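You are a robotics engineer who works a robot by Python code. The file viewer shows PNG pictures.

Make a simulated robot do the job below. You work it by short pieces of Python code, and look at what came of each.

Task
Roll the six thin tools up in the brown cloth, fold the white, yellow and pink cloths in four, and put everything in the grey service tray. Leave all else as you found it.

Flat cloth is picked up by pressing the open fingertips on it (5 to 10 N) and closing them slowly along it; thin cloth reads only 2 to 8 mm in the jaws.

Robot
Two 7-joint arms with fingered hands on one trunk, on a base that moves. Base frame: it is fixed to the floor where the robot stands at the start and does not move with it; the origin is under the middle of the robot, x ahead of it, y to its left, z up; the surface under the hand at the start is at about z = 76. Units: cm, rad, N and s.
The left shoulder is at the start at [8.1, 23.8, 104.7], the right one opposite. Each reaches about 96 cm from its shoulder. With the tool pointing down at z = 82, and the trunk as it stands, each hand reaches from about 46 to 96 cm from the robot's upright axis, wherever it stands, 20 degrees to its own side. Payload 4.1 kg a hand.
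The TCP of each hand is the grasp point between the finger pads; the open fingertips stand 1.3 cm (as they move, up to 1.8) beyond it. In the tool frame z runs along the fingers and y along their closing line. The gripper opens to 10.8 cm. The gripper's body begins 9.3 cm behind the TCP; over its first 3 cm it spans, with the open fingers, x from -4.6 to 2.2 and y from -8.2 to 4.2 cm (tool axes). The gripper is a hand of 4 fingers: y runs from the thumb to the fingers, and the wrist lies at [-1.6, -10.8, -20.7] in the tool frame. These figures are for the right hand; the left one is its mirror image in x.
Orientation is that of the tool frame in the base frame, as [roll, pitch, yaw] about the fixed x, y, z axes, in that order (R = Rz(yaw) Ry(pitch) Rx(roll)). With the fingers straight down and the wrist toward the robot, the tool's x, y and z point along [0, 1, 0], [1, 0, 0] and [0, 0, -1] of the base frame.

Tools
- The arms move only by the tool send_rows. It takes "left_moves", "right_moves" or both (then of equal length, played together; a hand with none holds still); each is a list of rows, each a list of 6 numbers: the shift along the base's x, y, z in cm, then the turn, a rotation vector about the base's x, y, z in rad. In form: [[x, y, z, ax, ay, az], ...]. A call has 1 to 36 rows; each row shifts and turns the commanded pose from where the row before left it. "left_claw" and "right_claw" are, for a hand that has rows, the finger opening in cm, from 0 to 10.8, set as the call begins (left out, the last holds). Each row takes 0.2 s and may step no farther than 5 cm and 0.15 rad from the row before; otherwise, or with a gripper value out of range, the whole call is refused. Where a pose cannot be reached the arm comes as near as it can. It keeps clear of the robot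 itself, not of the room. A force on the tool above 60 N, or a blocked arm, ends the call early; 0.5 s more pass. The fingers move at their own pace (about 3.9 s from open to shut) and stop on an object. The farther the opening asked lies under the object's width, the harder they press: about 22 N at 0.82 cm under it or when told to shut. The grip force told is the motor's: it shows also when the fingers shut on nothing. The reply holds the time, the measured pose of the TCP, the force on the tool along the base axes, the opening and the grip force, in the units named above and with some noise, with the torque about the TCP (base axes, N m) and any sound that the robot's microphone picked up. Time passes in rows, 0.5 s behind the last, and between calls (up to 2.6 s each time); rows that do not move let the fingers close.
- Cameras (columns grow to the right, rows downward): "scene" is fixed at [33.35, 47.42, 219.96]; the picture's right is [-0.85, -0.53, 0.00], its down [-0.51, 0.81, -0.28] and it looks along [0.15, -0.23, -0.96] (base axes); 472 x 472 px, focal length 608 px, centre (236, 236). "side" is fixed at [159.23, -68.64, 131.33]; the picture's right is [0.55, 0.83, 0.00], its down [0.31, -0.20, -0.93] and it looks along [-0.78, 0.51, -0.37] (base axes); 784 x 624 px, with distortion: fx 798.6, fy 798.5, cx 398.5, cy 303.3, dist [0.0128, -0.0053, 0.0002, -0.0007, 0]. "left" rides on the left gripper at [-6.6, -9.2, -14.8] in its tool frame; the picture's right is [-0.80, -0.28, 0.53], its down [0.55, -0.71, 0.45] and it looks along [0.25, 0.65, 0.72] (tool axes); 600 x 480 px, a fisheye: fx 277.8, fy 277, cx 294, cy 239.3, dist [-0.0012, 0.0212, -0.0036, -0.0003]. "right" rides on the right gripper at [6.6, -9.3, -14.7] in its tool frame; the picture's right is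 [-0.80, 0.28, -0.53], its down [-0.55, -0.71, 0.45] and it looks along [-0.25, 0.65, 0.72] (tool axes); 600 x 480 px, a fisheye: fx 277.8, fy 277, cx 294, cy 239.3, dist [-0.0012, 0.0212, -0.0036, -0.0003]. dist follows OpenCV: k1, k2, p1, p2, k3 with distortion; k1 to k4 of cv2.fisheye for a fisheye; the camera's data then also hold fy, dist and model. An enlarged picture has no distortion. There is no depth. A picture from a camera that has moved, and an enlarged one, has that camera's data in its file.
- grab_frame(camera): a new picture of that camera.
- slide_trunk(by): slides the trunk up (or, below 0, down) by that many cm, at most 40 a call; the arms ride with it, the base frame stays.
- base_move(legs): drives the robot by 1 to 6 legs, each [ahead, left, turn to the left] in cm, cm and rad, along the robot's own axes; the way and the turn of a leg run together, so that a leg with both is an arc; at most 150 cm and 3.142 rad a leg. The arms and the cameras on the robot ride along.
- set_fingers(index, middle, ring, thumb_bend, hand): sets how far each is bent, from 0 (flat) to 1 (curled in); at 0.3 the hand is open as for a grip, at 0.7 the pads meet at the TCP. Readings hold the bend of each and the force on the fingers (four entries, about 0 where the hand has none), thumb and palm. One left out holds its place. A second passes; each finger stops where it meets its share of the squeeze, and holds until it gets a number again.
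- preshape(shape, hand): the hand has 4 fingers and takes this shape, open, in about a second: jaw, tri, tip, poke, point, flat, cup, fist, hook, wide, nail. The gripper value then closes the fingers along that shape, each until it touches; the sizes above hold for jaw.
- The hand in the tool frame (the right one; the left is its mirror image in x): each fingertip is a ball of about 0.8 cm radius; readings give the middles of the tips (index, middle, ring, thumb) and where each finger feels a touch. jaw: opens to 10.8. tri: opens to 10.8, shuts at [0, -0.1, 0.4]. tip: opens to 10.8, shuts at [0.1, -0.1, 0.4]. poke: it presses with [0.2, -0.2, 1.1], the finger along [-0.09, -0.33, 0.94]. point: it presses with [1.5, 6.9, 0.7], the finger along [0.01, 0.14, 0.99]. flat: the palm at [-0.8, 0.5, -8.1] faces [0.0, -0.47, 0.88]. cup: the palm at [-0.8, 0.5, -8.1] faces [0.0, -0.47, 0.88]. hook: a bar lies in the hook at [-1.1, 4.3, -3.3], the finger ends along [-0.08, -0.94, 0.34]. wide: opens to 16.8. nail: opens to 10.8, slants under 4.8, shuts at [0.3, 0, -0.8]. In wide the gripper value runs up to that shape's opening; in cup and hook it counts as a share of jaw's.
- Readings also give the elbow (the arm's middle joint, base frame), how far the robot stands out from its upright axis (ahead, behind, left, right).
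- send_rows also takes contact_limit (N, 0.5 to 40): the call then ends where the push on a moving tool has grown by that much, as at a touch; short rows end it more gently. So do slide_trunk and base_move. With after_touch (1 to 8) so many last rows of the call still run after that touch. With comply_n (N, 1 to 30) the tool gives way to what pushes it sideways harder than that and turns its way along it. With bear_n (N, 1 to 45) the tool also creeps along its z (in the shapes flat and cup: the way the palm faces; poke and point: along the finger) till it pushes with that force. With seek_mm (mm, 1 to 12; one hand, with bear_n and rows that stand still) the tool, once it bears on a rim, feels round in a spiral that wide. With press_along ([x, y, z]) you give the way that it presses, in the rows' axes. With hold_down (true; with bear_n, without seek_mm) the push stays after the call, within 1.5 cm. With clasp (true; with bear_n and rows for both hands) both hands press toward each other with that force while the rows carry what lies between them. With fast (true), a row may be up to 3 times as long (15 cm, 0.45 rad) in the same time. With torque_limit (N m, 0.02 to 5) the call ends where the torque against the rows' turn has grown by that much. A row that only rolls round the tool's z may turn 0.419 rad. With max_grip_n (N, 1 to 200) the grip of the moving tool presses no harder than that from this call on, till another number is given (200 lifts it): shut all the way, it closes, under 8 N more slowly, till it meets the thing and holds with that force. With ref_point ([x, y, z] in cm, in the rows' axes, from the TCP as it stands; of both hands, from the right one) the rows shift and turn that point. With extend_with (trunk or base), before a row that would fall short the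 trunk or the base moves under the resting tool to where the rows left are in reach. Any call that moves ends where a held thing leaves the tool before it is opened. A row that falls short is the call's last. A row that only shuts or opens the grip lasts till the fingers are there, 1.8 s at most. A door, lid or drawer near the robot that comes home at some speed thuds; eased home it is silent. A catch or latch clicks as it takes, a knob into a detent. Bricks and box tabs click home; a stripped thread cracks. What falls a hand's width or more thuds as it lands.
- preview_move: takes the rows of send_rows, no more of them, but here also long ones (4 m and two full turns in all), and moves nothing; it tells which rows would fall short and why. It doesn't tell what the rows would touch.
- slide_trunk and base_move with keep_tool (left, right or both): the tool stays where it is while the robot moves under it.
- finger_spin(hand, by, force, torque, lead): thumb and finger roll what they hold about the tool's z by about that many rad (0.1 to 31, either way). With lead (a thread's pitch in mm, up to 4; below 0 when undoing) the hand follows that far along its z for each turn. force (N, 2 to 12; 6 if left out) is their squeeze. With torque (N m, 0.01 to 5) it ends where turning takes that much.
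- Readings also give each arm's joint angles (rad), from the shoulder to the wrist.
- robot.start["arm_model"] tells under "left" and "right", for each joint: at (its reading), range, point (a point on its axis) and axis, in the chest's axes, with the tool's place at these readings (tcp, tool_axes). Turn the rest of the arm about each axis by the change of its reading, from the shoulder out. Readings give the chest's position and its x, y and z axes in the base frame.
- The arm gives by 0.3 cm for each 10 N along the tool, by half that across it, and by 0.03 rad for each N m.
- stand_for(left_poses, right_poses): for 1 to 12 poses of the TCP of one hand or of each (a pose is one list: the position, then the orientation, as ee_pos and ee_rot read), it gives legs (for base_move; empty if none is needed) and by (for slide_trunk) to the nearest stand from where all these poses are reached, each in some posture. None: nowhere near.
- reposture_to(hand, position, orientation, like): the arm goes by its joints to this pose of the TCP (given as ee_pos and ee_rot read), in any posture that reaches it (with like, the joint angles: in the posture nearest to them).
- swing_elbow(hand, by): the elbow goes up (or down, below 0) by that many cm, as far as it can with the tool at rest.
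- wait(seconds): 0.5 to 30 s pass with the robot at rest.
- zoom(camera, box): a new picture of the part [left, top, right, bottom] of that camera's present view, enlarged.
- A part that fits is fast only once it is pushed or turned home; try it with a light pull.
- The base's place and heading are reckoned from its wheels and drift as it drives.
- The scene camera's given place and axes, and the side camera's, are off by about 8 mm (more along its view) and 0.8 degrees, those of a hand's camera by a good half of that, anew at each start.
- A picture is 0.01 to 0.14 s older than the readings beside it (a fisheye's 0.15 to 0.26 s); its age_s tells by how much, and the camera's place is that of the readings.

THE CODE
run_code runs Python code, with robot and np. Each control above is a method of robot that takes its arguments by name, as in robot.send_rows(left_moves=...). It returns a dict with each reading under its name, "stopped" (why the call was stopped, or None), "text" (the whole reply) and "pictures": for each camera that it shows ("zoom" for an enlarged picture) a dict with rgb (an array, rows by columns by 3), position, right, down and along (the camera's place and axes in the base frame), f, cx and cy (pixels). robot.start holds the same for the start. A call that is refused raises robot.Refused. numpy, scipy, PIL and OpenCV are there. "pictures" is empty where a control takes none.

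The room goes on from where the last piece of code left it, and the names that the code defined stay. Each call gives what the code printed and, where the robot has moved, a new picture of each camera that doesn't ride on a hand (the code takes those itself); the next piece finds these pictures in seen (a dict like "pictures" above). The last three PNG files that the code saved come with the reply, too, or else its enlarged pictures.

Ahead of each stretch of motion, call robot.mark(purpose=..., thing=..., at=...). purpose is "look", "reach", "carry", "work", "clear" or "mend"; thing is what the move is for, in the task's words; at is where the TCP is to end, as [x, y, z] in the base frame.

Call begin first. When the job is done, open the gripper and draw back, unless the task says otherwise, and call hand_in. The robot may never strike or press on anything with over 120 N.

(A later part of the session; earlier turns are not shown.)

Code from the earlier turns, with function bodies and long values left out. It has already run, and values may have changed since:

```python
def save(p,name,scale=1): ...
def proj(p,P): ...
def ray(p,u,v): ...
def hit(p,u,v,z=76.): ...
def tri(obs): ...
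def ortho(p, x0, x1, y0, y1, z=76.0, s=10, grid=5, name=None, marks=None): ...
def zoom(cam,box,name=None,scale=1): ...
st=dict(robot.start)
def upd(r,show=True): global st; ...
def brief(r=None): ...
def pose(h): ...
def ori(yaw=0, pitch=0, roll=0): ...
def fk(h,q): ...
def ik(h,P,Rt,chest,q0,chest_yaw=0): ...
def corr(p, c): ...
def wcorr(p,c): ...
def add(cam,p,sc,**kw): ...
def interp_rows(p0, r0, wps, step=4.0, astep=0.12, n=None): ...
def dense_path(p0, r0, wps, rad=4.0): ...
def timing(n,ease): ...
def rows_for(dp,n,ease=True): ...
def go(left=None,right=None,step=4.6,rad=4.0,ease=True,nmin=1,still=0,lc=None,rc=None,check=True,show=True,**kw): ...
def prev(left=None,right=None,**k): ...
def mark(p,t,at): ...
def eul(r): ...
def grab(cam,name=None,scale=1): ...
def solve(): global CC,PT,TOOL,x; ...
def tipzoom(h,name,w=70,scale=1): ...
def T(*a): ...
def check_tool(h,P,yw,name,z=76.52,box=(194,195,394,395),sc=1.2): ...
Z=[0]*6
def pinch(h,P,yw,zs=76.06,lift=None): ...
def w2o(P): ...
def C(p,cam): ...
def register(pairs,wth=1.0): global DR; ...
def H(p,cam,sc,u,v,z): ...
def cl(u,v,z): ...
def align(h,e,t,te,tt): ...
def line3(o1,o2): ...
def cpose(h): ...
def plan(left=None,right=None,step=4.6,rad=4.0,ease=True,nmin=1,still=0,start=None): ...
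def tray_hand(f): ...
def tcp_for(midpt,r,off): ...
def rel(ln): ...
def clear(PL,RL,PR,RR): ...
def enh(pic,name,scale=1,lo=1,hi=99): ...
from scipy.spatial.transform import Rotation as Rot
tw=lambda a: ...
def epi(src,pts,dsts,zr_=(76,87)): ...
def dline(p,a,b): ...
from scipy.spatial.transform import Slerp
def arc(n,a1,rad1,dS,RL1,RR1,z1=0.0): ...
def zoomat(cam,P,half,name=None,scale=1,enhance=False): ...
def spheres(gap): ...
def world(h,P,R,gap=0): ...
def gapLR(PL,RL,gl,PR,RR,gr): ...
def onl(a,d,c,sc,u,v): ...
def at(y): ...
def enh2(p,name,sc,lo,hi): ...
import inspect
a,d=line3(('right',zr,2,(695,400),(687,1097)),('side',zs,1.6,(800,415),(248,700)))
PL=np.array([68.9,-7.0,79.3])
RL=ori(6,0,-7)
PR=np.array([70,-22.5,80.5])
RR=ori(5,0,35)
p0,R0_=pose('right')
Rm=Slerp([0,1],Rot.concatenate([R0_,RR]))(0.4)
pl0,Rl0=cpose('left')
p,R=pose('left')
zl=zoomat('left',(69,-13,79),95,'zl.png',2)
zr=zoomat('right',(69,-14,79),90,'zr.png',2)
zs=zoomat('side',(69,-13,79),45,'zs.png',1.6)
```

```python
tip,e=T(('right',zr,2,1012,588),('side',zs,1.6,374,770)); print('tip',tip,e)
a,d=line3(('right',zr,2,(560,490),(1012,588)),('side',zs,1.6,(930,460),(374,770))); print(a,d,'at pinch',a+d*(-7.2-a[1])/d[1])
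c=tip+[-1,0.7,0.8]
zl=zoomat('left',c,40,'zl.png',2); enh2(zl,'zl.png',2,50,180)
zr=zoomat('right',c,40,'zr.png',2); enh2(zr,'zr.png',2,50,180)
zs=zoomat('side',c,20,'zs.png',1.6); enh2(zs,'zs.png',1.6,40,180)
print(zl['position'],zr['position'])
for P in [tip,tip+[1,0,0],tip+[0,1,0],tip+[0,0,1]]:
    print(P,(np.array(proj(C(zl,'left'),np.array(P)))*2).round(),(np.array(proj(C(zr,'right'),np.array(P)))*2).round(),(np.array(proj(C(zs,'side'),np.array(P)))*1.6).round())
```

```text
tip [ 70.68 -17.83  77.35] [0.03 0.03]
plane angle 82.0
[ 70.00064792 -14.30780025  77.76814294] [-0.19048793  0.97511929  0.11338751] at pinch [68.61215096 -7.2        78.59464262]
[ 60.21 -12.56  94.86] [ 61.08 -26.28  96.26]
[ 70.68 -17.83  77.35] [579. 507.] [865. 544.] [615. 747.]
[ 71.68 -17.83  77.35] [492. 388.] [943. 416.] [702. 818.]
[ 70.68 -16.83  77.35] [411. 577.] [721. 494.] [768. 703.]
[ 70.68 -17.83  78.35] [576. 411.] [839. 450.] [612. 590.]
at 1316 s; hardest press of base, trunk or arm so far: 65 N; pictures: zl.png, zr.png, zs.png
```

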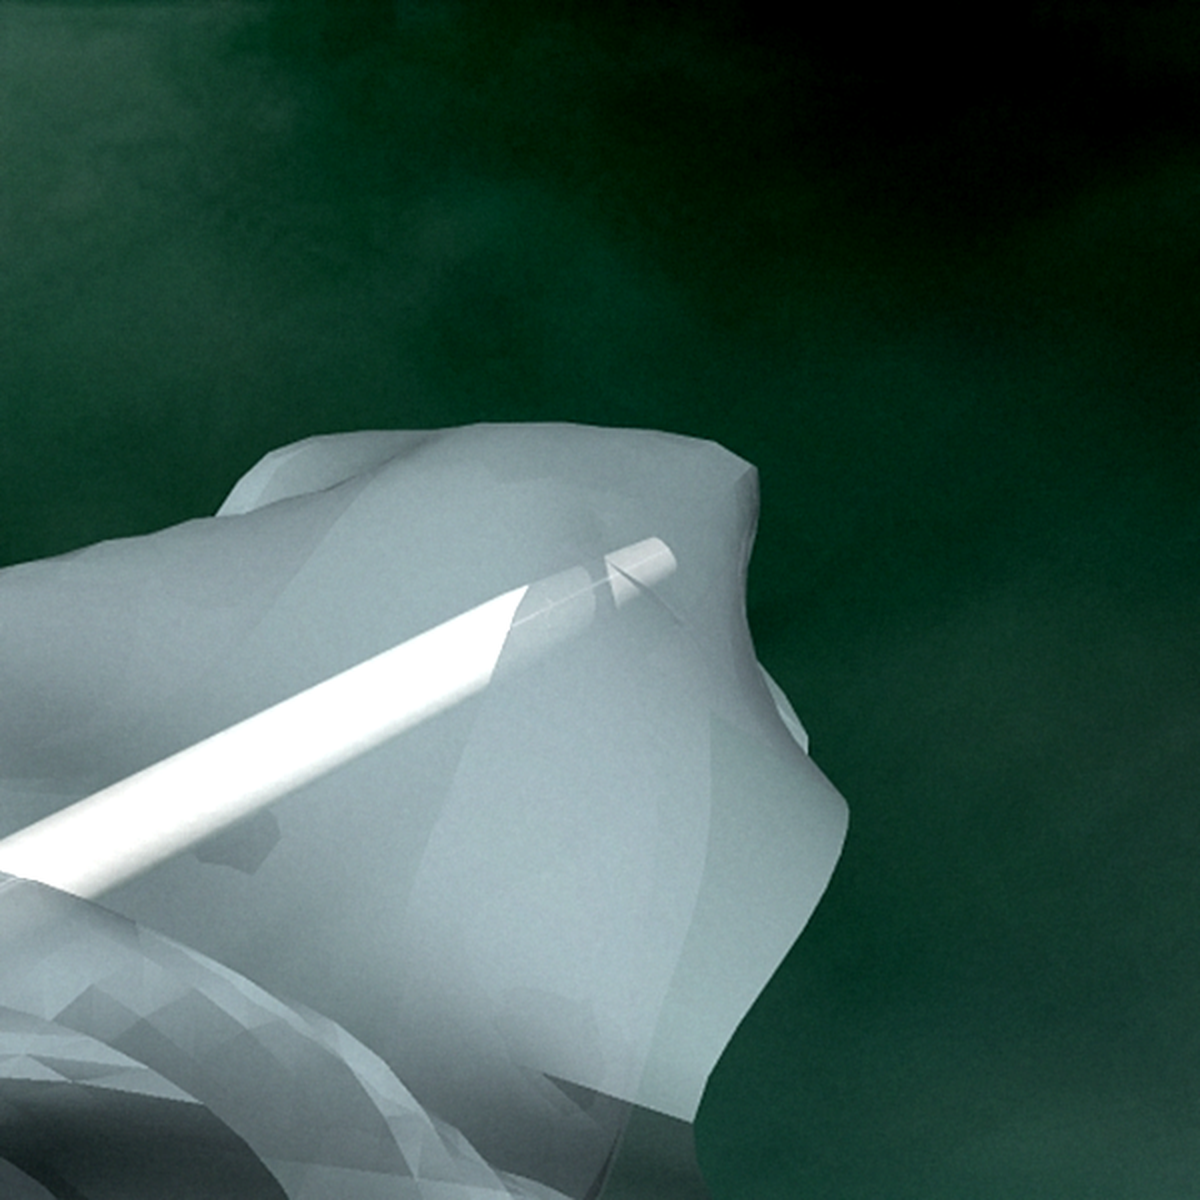

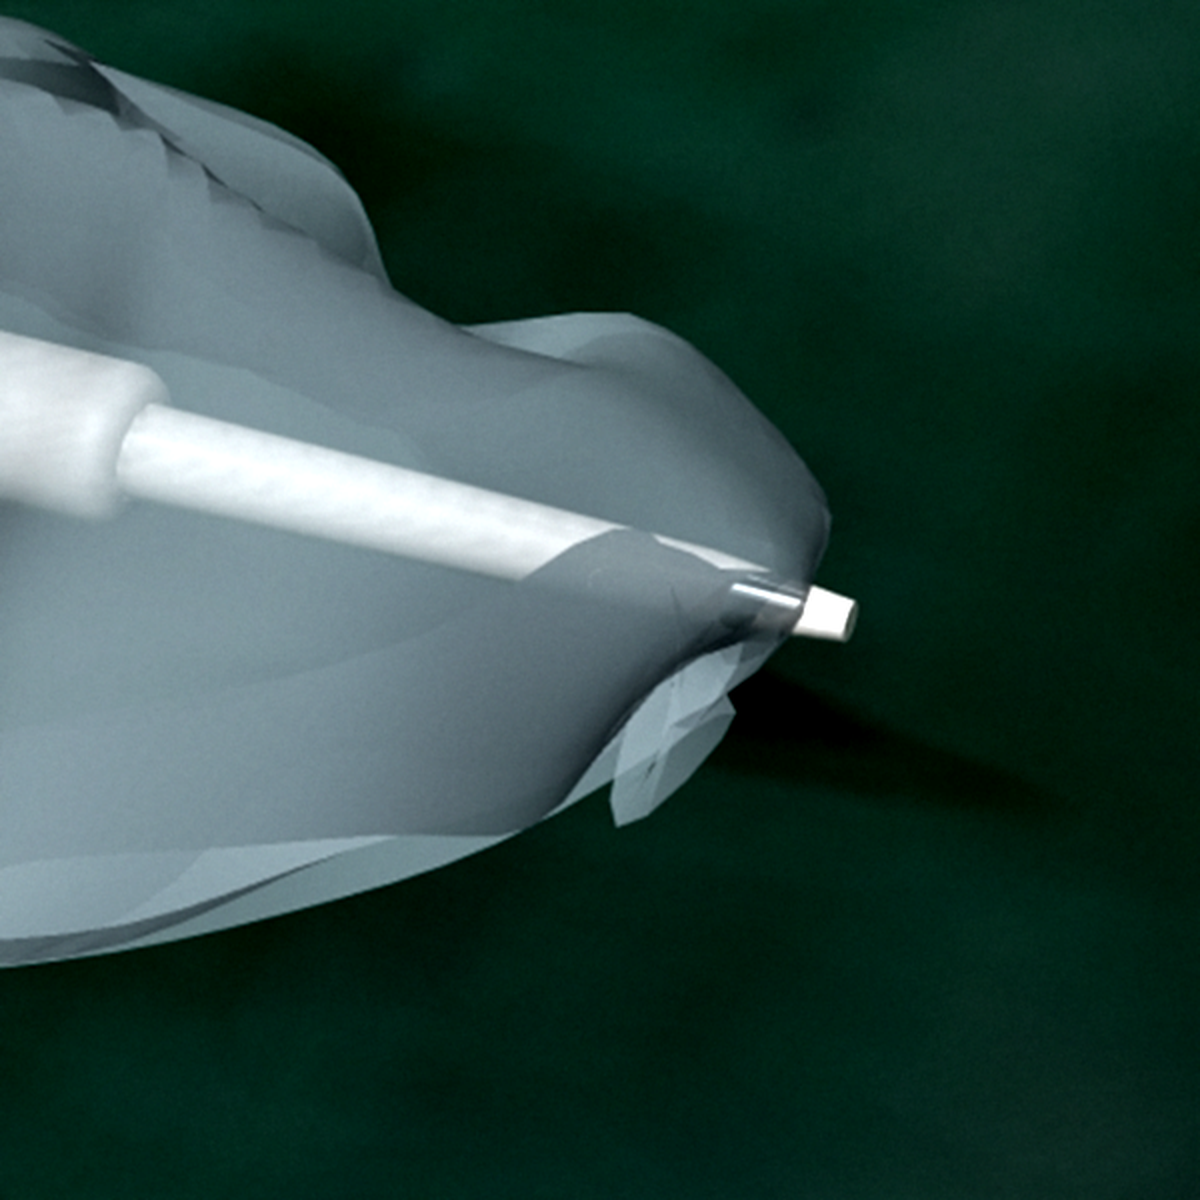

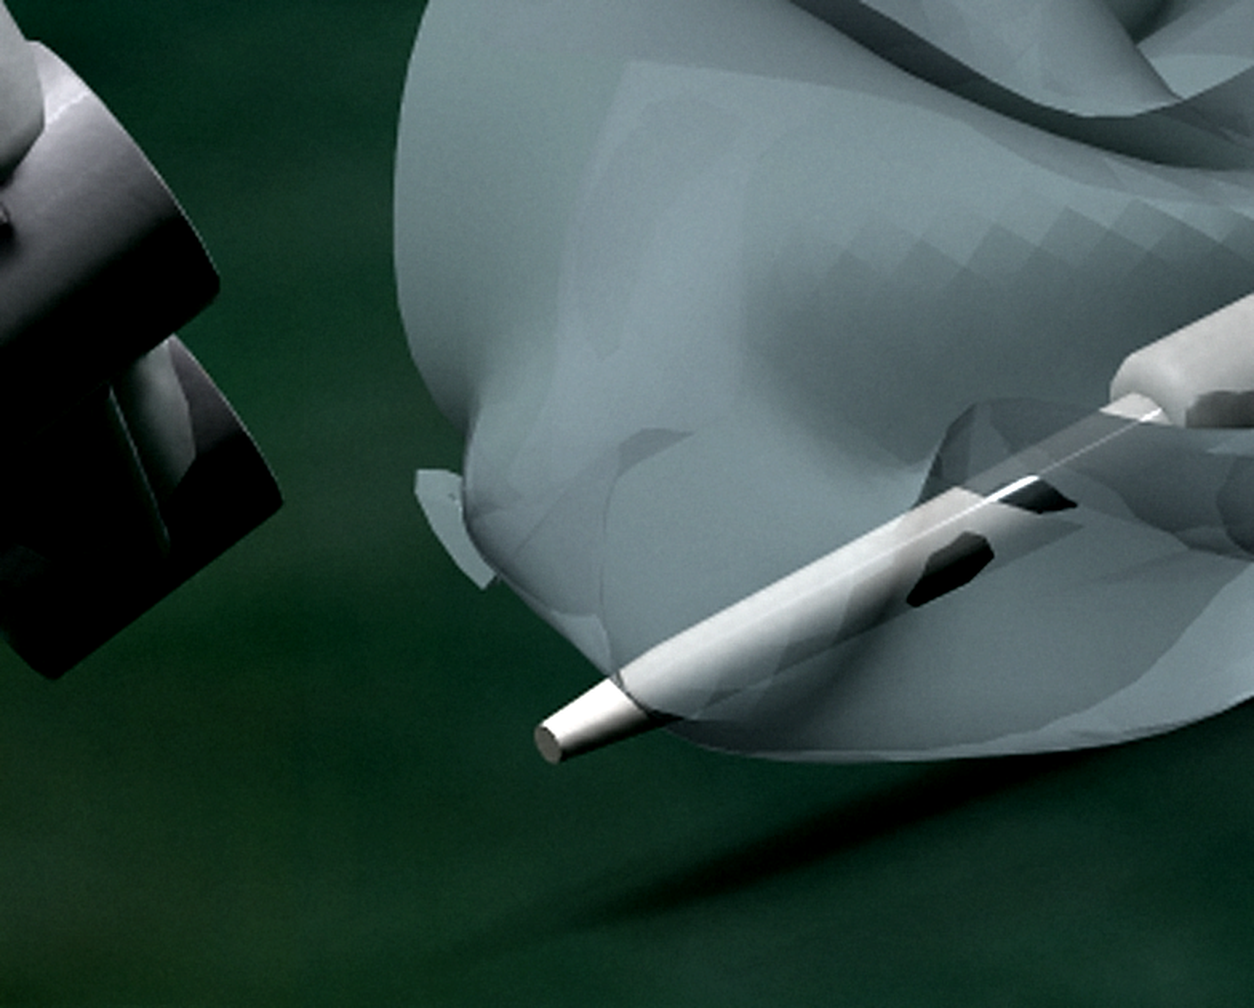

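```python
def curve3(c1,pts1,c2,pts2,n=40):
    (cam1,p1,s1),(cam2,p2,s2)=c1,c2
    Q=np.concatenate([np.linspace(a,b,n) for a,b in zip(pts2[:-1],pts2[1:])])
    out=[]
    for u,v in pts1:
        best=min((T((cam1,p1,s1,u,v),(cam2,p2,s2,q[0],q[1]))+(q,) for q in Q),key=lambda t:t[1].max())
        out.append(best[0]); print((u,v),best[0],best[1],best[2].round())
    return np.array(out)
print('top edge')
TE=curve3(('left',zl,2),[(755,468),(745,600),(765,690),(848,805),(780,950),(700,1110)],('right',zr,2),np.array([(828,520),(790,600),(700,655),(630,720),(560,810),(520,830),(380,838),(0,860)],float),15)
print('lip')
LE=curve3(('left',zl,2),[(710,720),(700,880),(640,1085),(600,1195)],('right',zr,2),np.array([(780,650),(610,780),(520,830),(350,890),(100,950),(0,965)],float),15)
for X in list(TE)+list(LE): print(X,(np.array(proj(C(zs,'side'),X))*1.6).round())
print('spike',T(('right',zr,2,615,825),('side',zs,1.6,417,472)),T(('right',zr,2,735,712),('side',zs,1.6,486,587)))
print('tip',T(('right',zr,2,852,620),('side',zs,1.6,548,745)))
```

```text
top edge
(755, 468) [ 69.66 -18.25  78.77] [0. 0.] [804. 571.]
(745, 600) [ 69.09 -17.88  78.55] [0.01 0.01] [700. 655.]
(765, 690) [ 68.57 -17.7   78.5 ] [0. 0.] [625. 726.]
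(848, 805) [ 67.69 -17.6   78.79] [0. 0.] [510. 831.]
(780, 950) [ 66.74 -16.72  79.66] [0. 0.] [217. 847.]
(700, 1110) [ 66.11 -15.97  79.98] [0.06 0.06] [  0. 860.]
lip
(710, 720) [ 68.86 -17.59  77.81] [0.01 0.01] [659. 743.]
(700, 880) [ 68.06 -17.09  77.77] [0.01 0.01] [508. 834.]
(640, 1085) [ 66.98 -16.19  78.12] [0.01 0.01] [243. 916.]
(600, 1195) [ 66.39 -15.69  78.44] [0. 0.] [ 79. 953.]
[ 69.66 -18.25  78.77] [458. 472.]
[ 69.09 -17.88  78.55] [467. 452.]
[ 68.57 -17.7   78.5 ] [451. 416.]
[ 67.69 -17.6   78.79] [391. 308.]
[ 66.74 -16.72  79.66] [442.  75.]
[ 66.11 -15.97  79.98] [501. -44.]
[ 68.86 -17.59  77.81] [494. 539.]
[ 68.06 -17.09  77.77] [503. 469.]
[ 66.98 -16.19  78.12] [547. 306.]
[ 66.39 -15.69  78.44] [571. 199.]
spike (array([ 68.23, -17.74,  78.01]), array([0.01, 0.01])) (array([ 69.22, -17.85,  77.73]), array([0., 0.]))
tip (array([ 70.23, -17.99,  77.22]), array([0.03, 0.03]))
at 1316 s; hardest press of base, trunk or arm so far: 65 N; pictures: none, as the robot has not moved
```

```python
RR=ori(8,-6,30); PR=np.array([69.35,-17.5,78.15])
print(gapLR(*pose('left'),0.0,PR,RR,3.2))
mark('reach','grey sleeve (corner)',list(PR))
r=go(right=[((69.4,-19.6,79.3),RR),(PR,RR)],rc=3.2,step=0.8)
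r=upd(robot.wait(seconds=0.5),False)
p,R=pose('right'); print((p+R.apply(st['right_fingertips'])).round(2))
c=np.array([69.3,-16.5,78.2])
zl=zoomat('left',c,55,'zl.png',2); enh2(zl,'zl.png',2,20,180)
zr=zoomat('right',c,65,'zr.png',2); enh2(zr,'zr.png',2,20,180)
zs=zoomat('side',c,28,'zs.png',1.6); enh2(zs,'zs.png',1.6,10,180)
```

```text
(4.2, 15, 15)
t=1318.7 stopped=None
 L p=[68.92, -7.03, 79.34] r=[3.142, 0.122, 1.672] F=[-0.3, -0.1, 0.0] gap=0.0 g=22.1 elb=[39.9, 24.6, 94.0]
 R p=[69.28, -17.56, 78.17] r=[3.029, -0.521, 1.77] F=[1.3, -2.7, -0.9] gap=3.17 g=0.0 elb=[35.4, -51.8, 108.3]
[[ 71.47 -17.58  79.15]
 [ 68.95 -20.96  82.12]
 [ 68.88 -23.05  81.93]
 [ 66.77 -18.34  78.71]]
at 1322 s; hardest press of base, trunk or arm so far: 65 N; pictures: scene, side, zl.png, zr.png, zs.png
```

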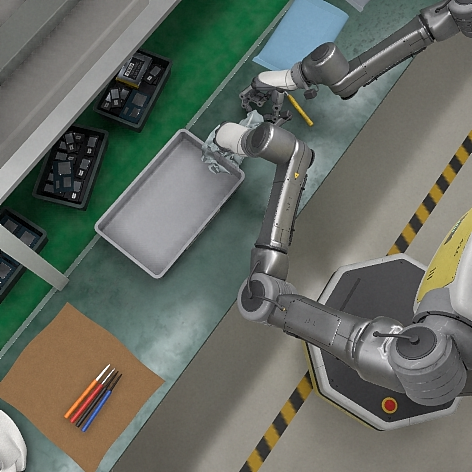

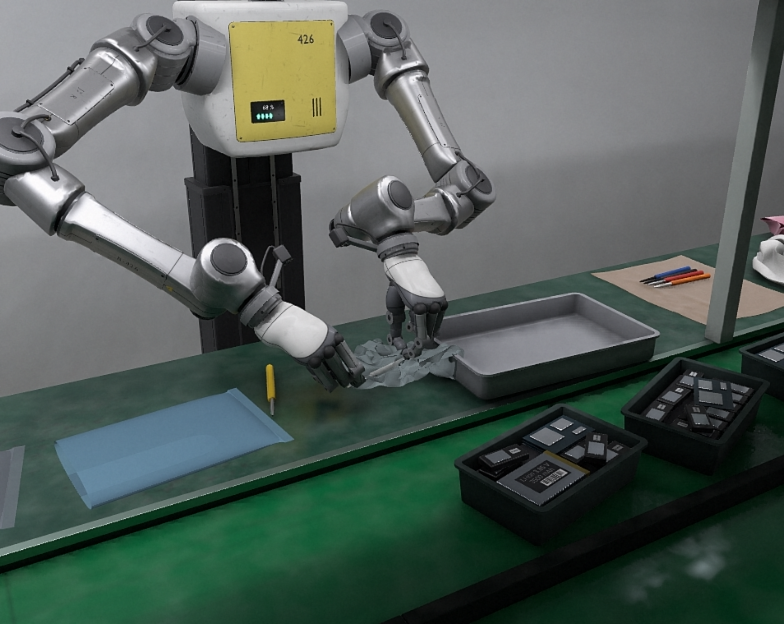

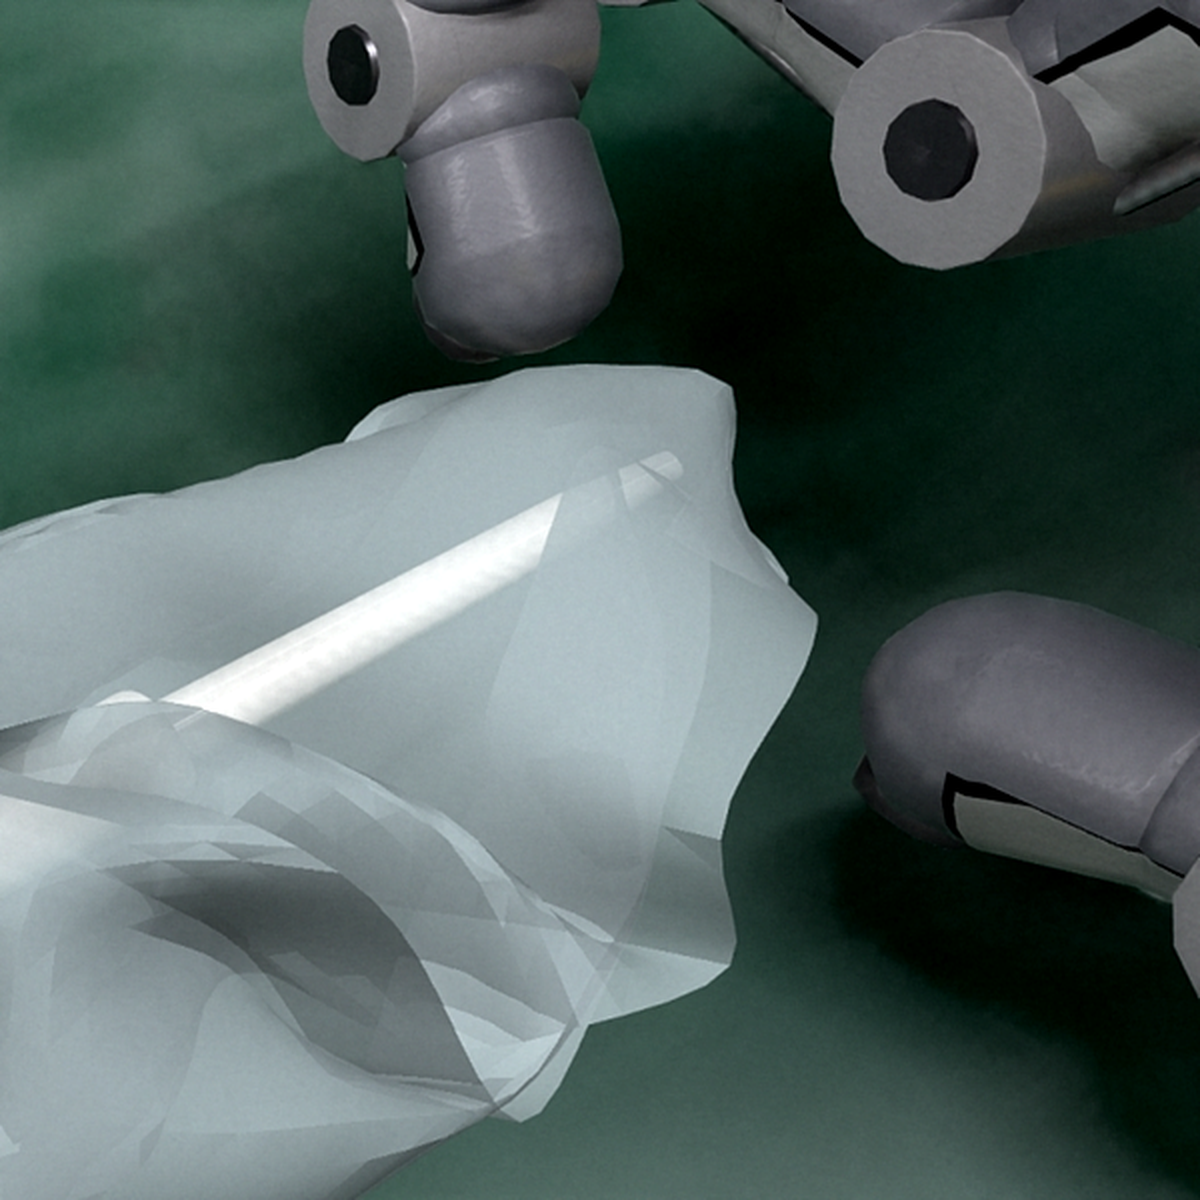

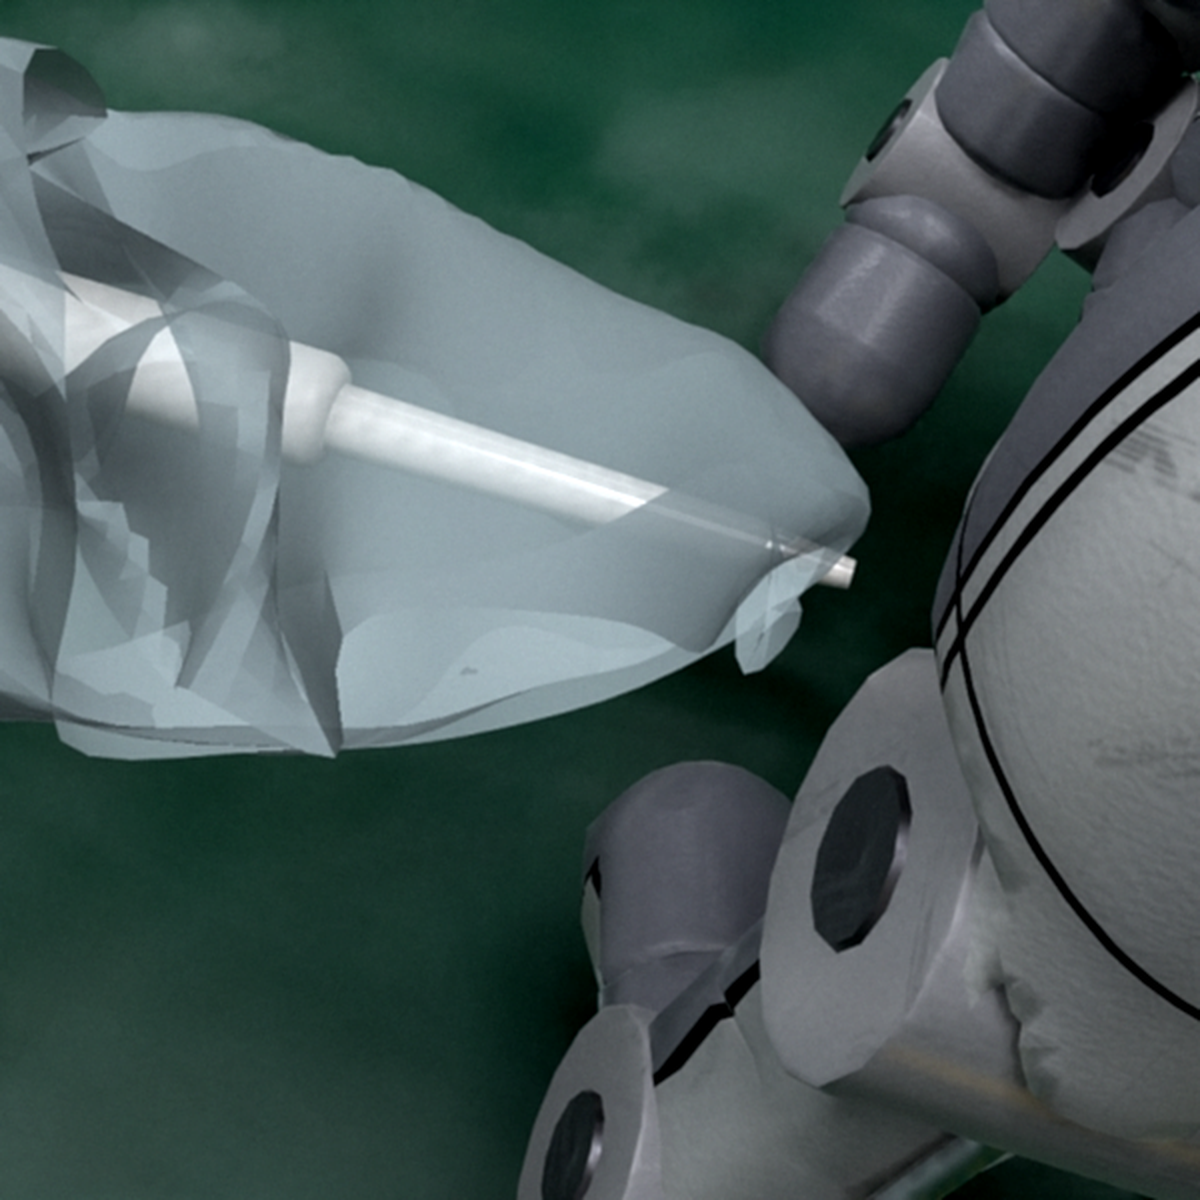

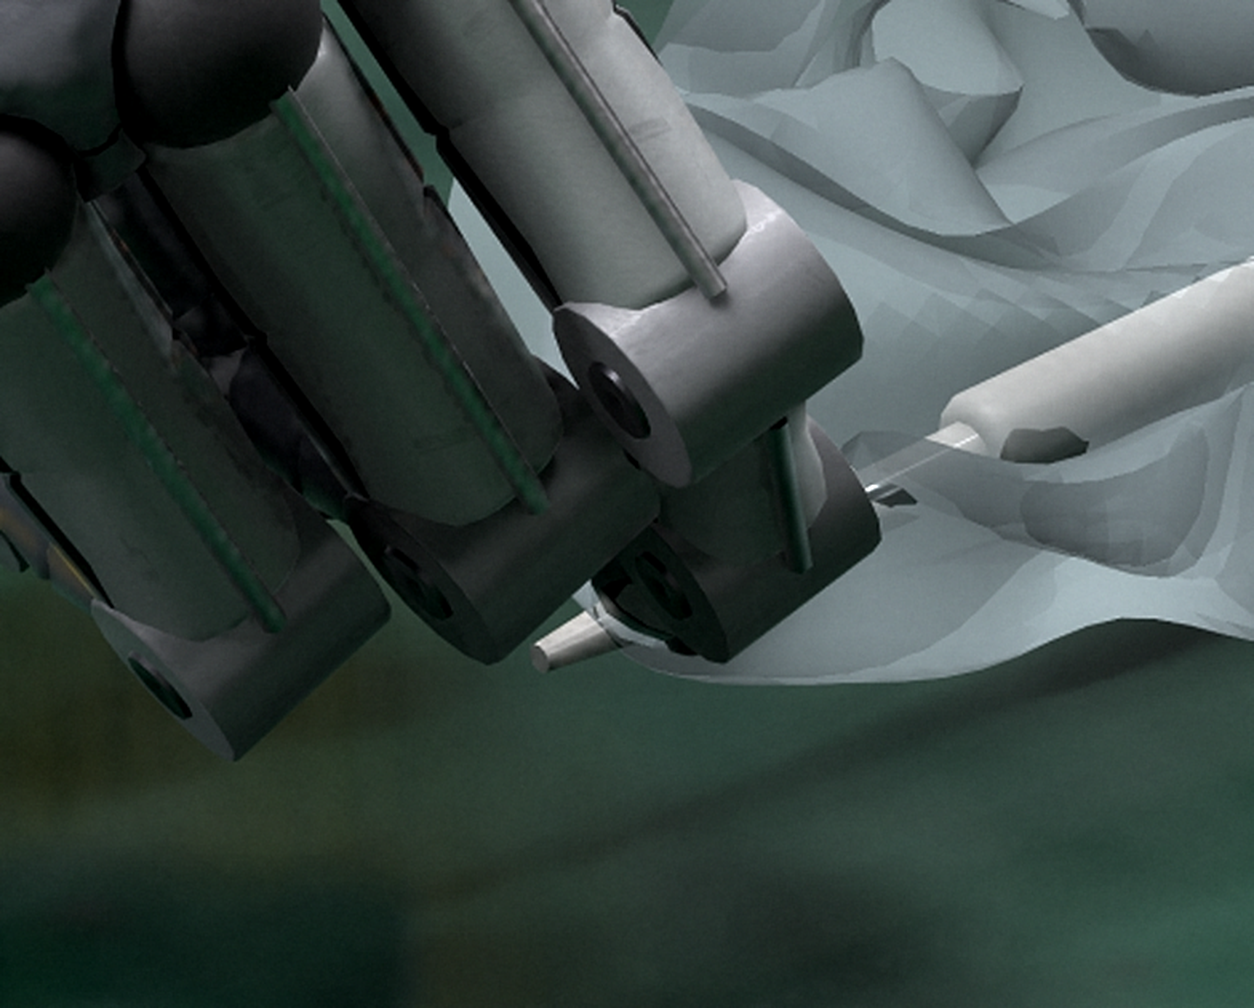

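```python
rows=[[0.05,0.25,-0.06,0,0,0]]*3+[Z]*7
r=upd(robot.send_rows(right_moves=rows,left_moves=[Z]*10,right_claw=0,left_claw=0,max_grip_n=25))
r=upd(robot.wait(seconds=0.5),False)
p,R=pose('right'); print((p+R.apply(st['right_fingertips'])).round(2),st['right_finger forces'],st['right_finger_gap'])
c=np.array([69.3,-15.5,78.2])
zl=zoomat('left',c,55,'zl.png',2); enh2(zl,'zl.png',2,20,180)
zr=zoomat('right',c,65,'zr.png',2); enh2(zr,'zr.png',2,20,180)
zs=zoomat('side',c,30,'zs.png',1.6); enh2(zs,'zs.png',1.6,10,180)
```

```text
t=1326.9 stopped=None
 L p=[68.91, -7.03, 79.34] r=[3.142, 0.122, 1.67] F=[-0.8, 0.3, -0.3] gap=0.0 g=22.3 elb=[40.0, 24.6, 94.0]
 R p=[69.44, -16.76, 78.03] r=[3.025, -0.514, 1.771] F=[2.0, -2.7, -0.7] gap=0.0 g=21.9 elb=[35.8, -51.3, 107.9]
[[ 70.18 -16.64  78.82]
 [ 69.18 -20.72  82.96]
 [ 69.29 -22.73  82.79]
 [ 68.76 -17.08  78.85]] [0.0, 0.0, 0.0, 0.0, 0.0, 0.1] 0.0
at 1330 s; hardest press of base, trunk or arm so far: 65 N; pictures: scene, side, zl.png, zr.png, zs.png
```

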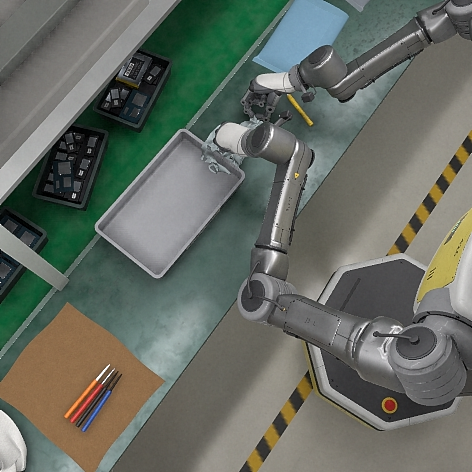

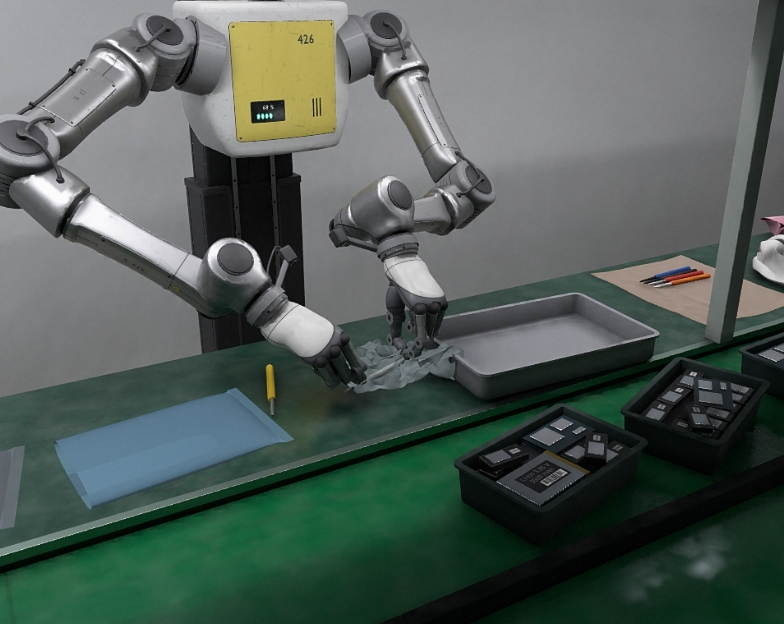

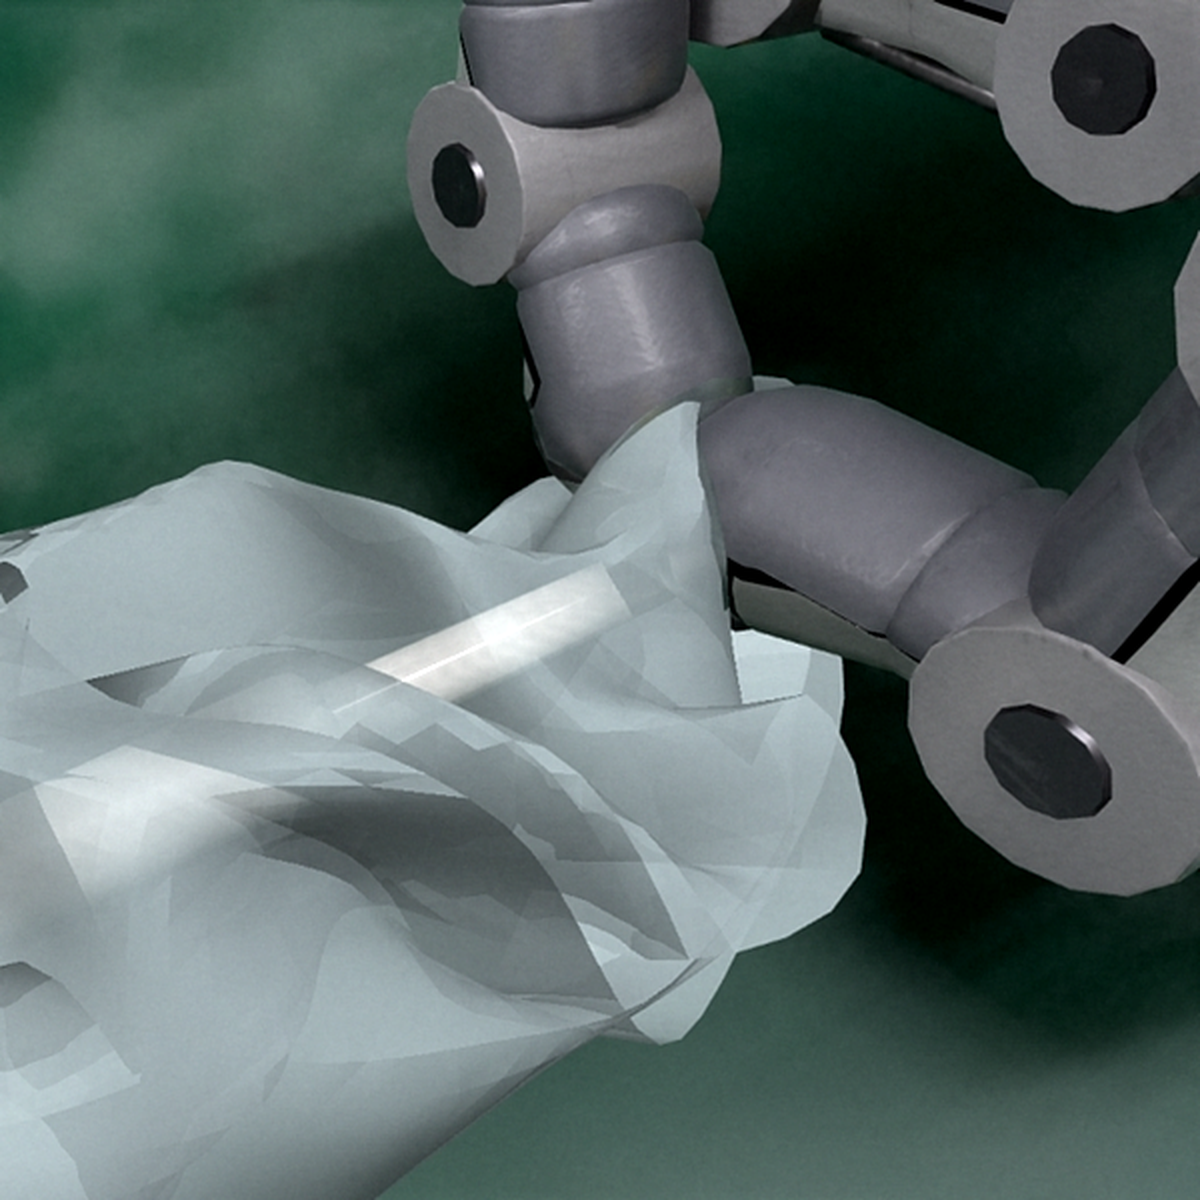

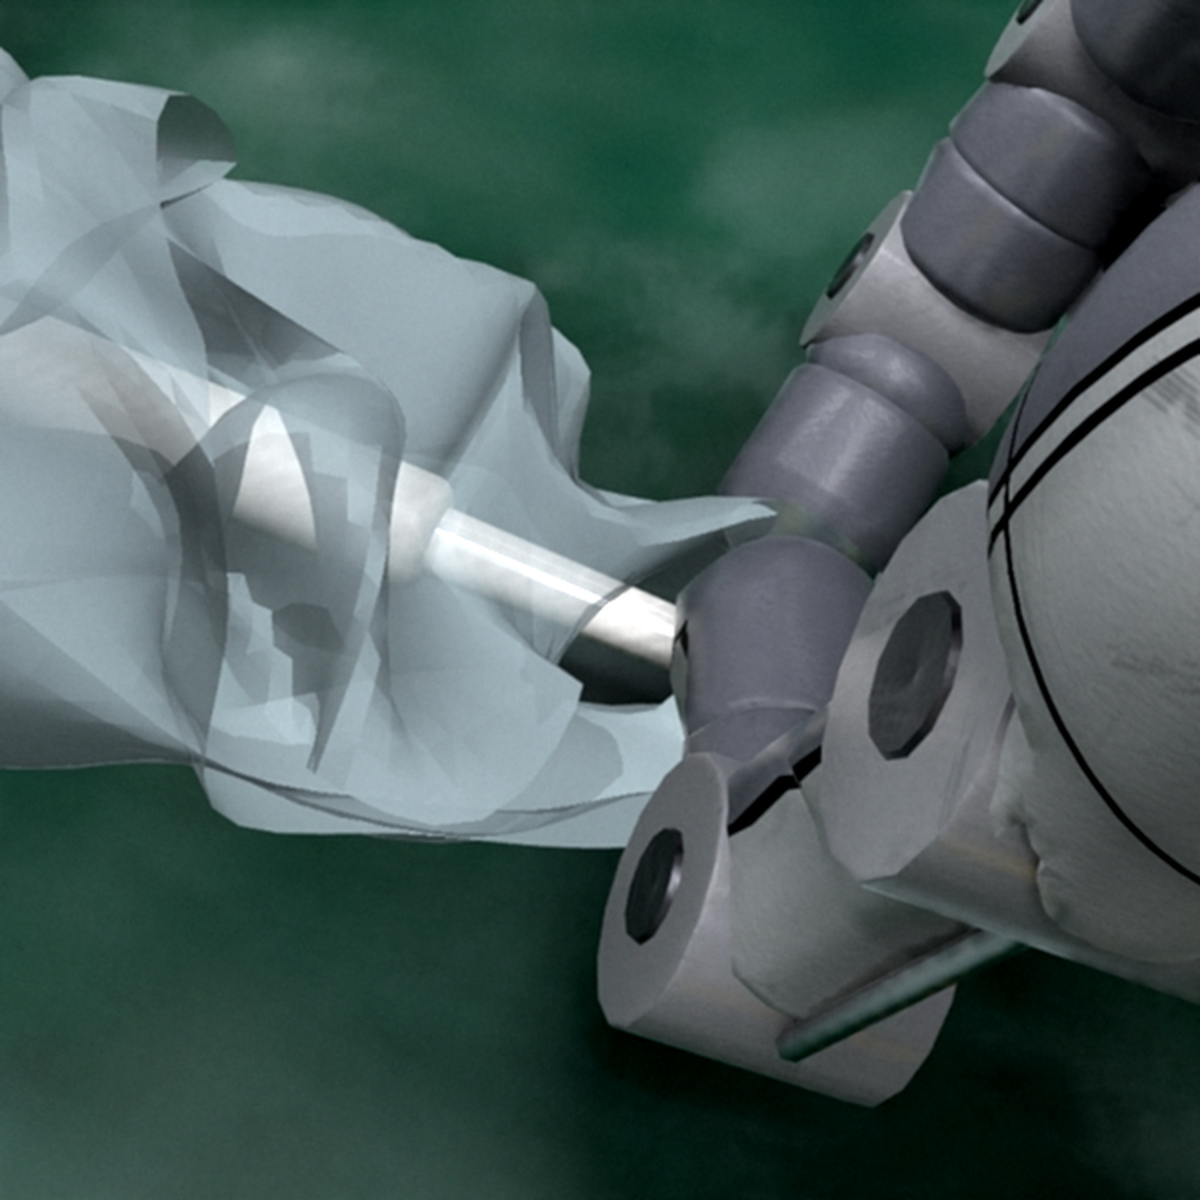

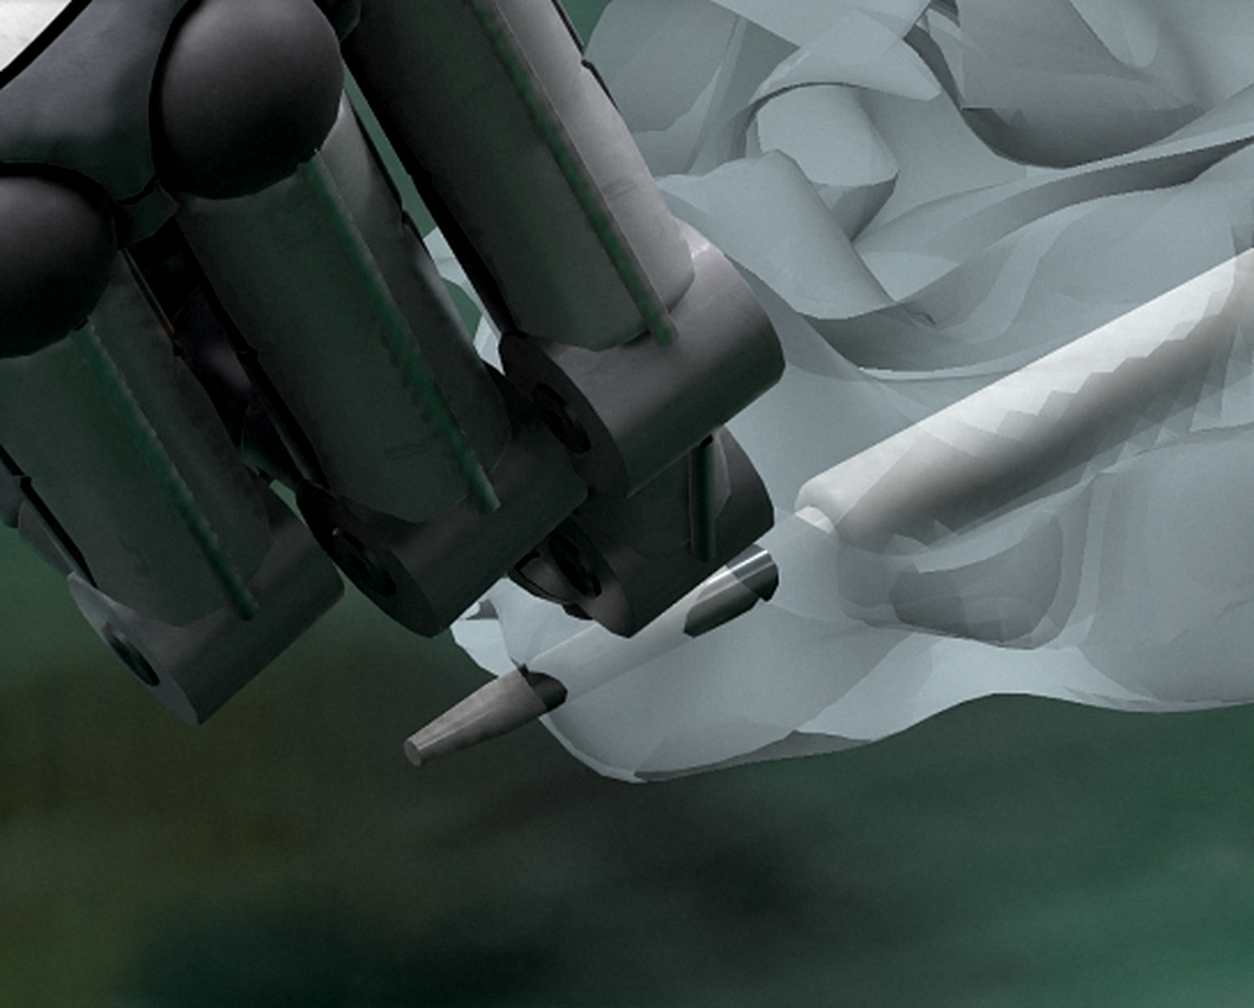

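```python
def look3(c,hl=55,hr=65,hs=30):
    global zl,zr,zs
    zl=zoomat('left',c,hl,'zl.png',2); enh2(zl,'zl.png',2,20,180)
    zr=zoomat('right',c,hr,'zr.png',2); enh2(zr,'zr.png',2,20,180)
    zs=zoomat('side',c,hs,'zs.png',1.6); enh2(zs,'zs.png',1.6,10,180)
mark('work','grey sleeve (free the silver tool)',[69.8,-19.9,77.8])
r=upd(robot.send_rows(right_moves=[[0.04,-0.35,-0.02,0,0,0]]*9+[Z]*2,left_moves=[Z]*11,right_claw=0,left_claw=0))
r=upd(robot.wait(seconds=0.5),False)
look3(np.array([69.3,-16.8,77.8]))
```

```text
t=1333.1 stopped=None
 L p=[68.89, -7.3, 79.37] r=[3.142, 0.124, 1.67] F=[0.8, -8.0, -0.2] gap=0.0 g=22.0 elb=[40.0, 24.5, 94.0]
 R p=[69.71, -19.58, 77.86] r=[3.025, -0.517, 1.775] F=[1.1, 8.8, -0.6] gap=0.0 g=21.9 elb=[34.9, -52.3, 108.6]
at 1336 s; hardest press of base, trunk or arm so far: 65 N; pictures: scene, side, zl.png, zr.png, zs.png
```

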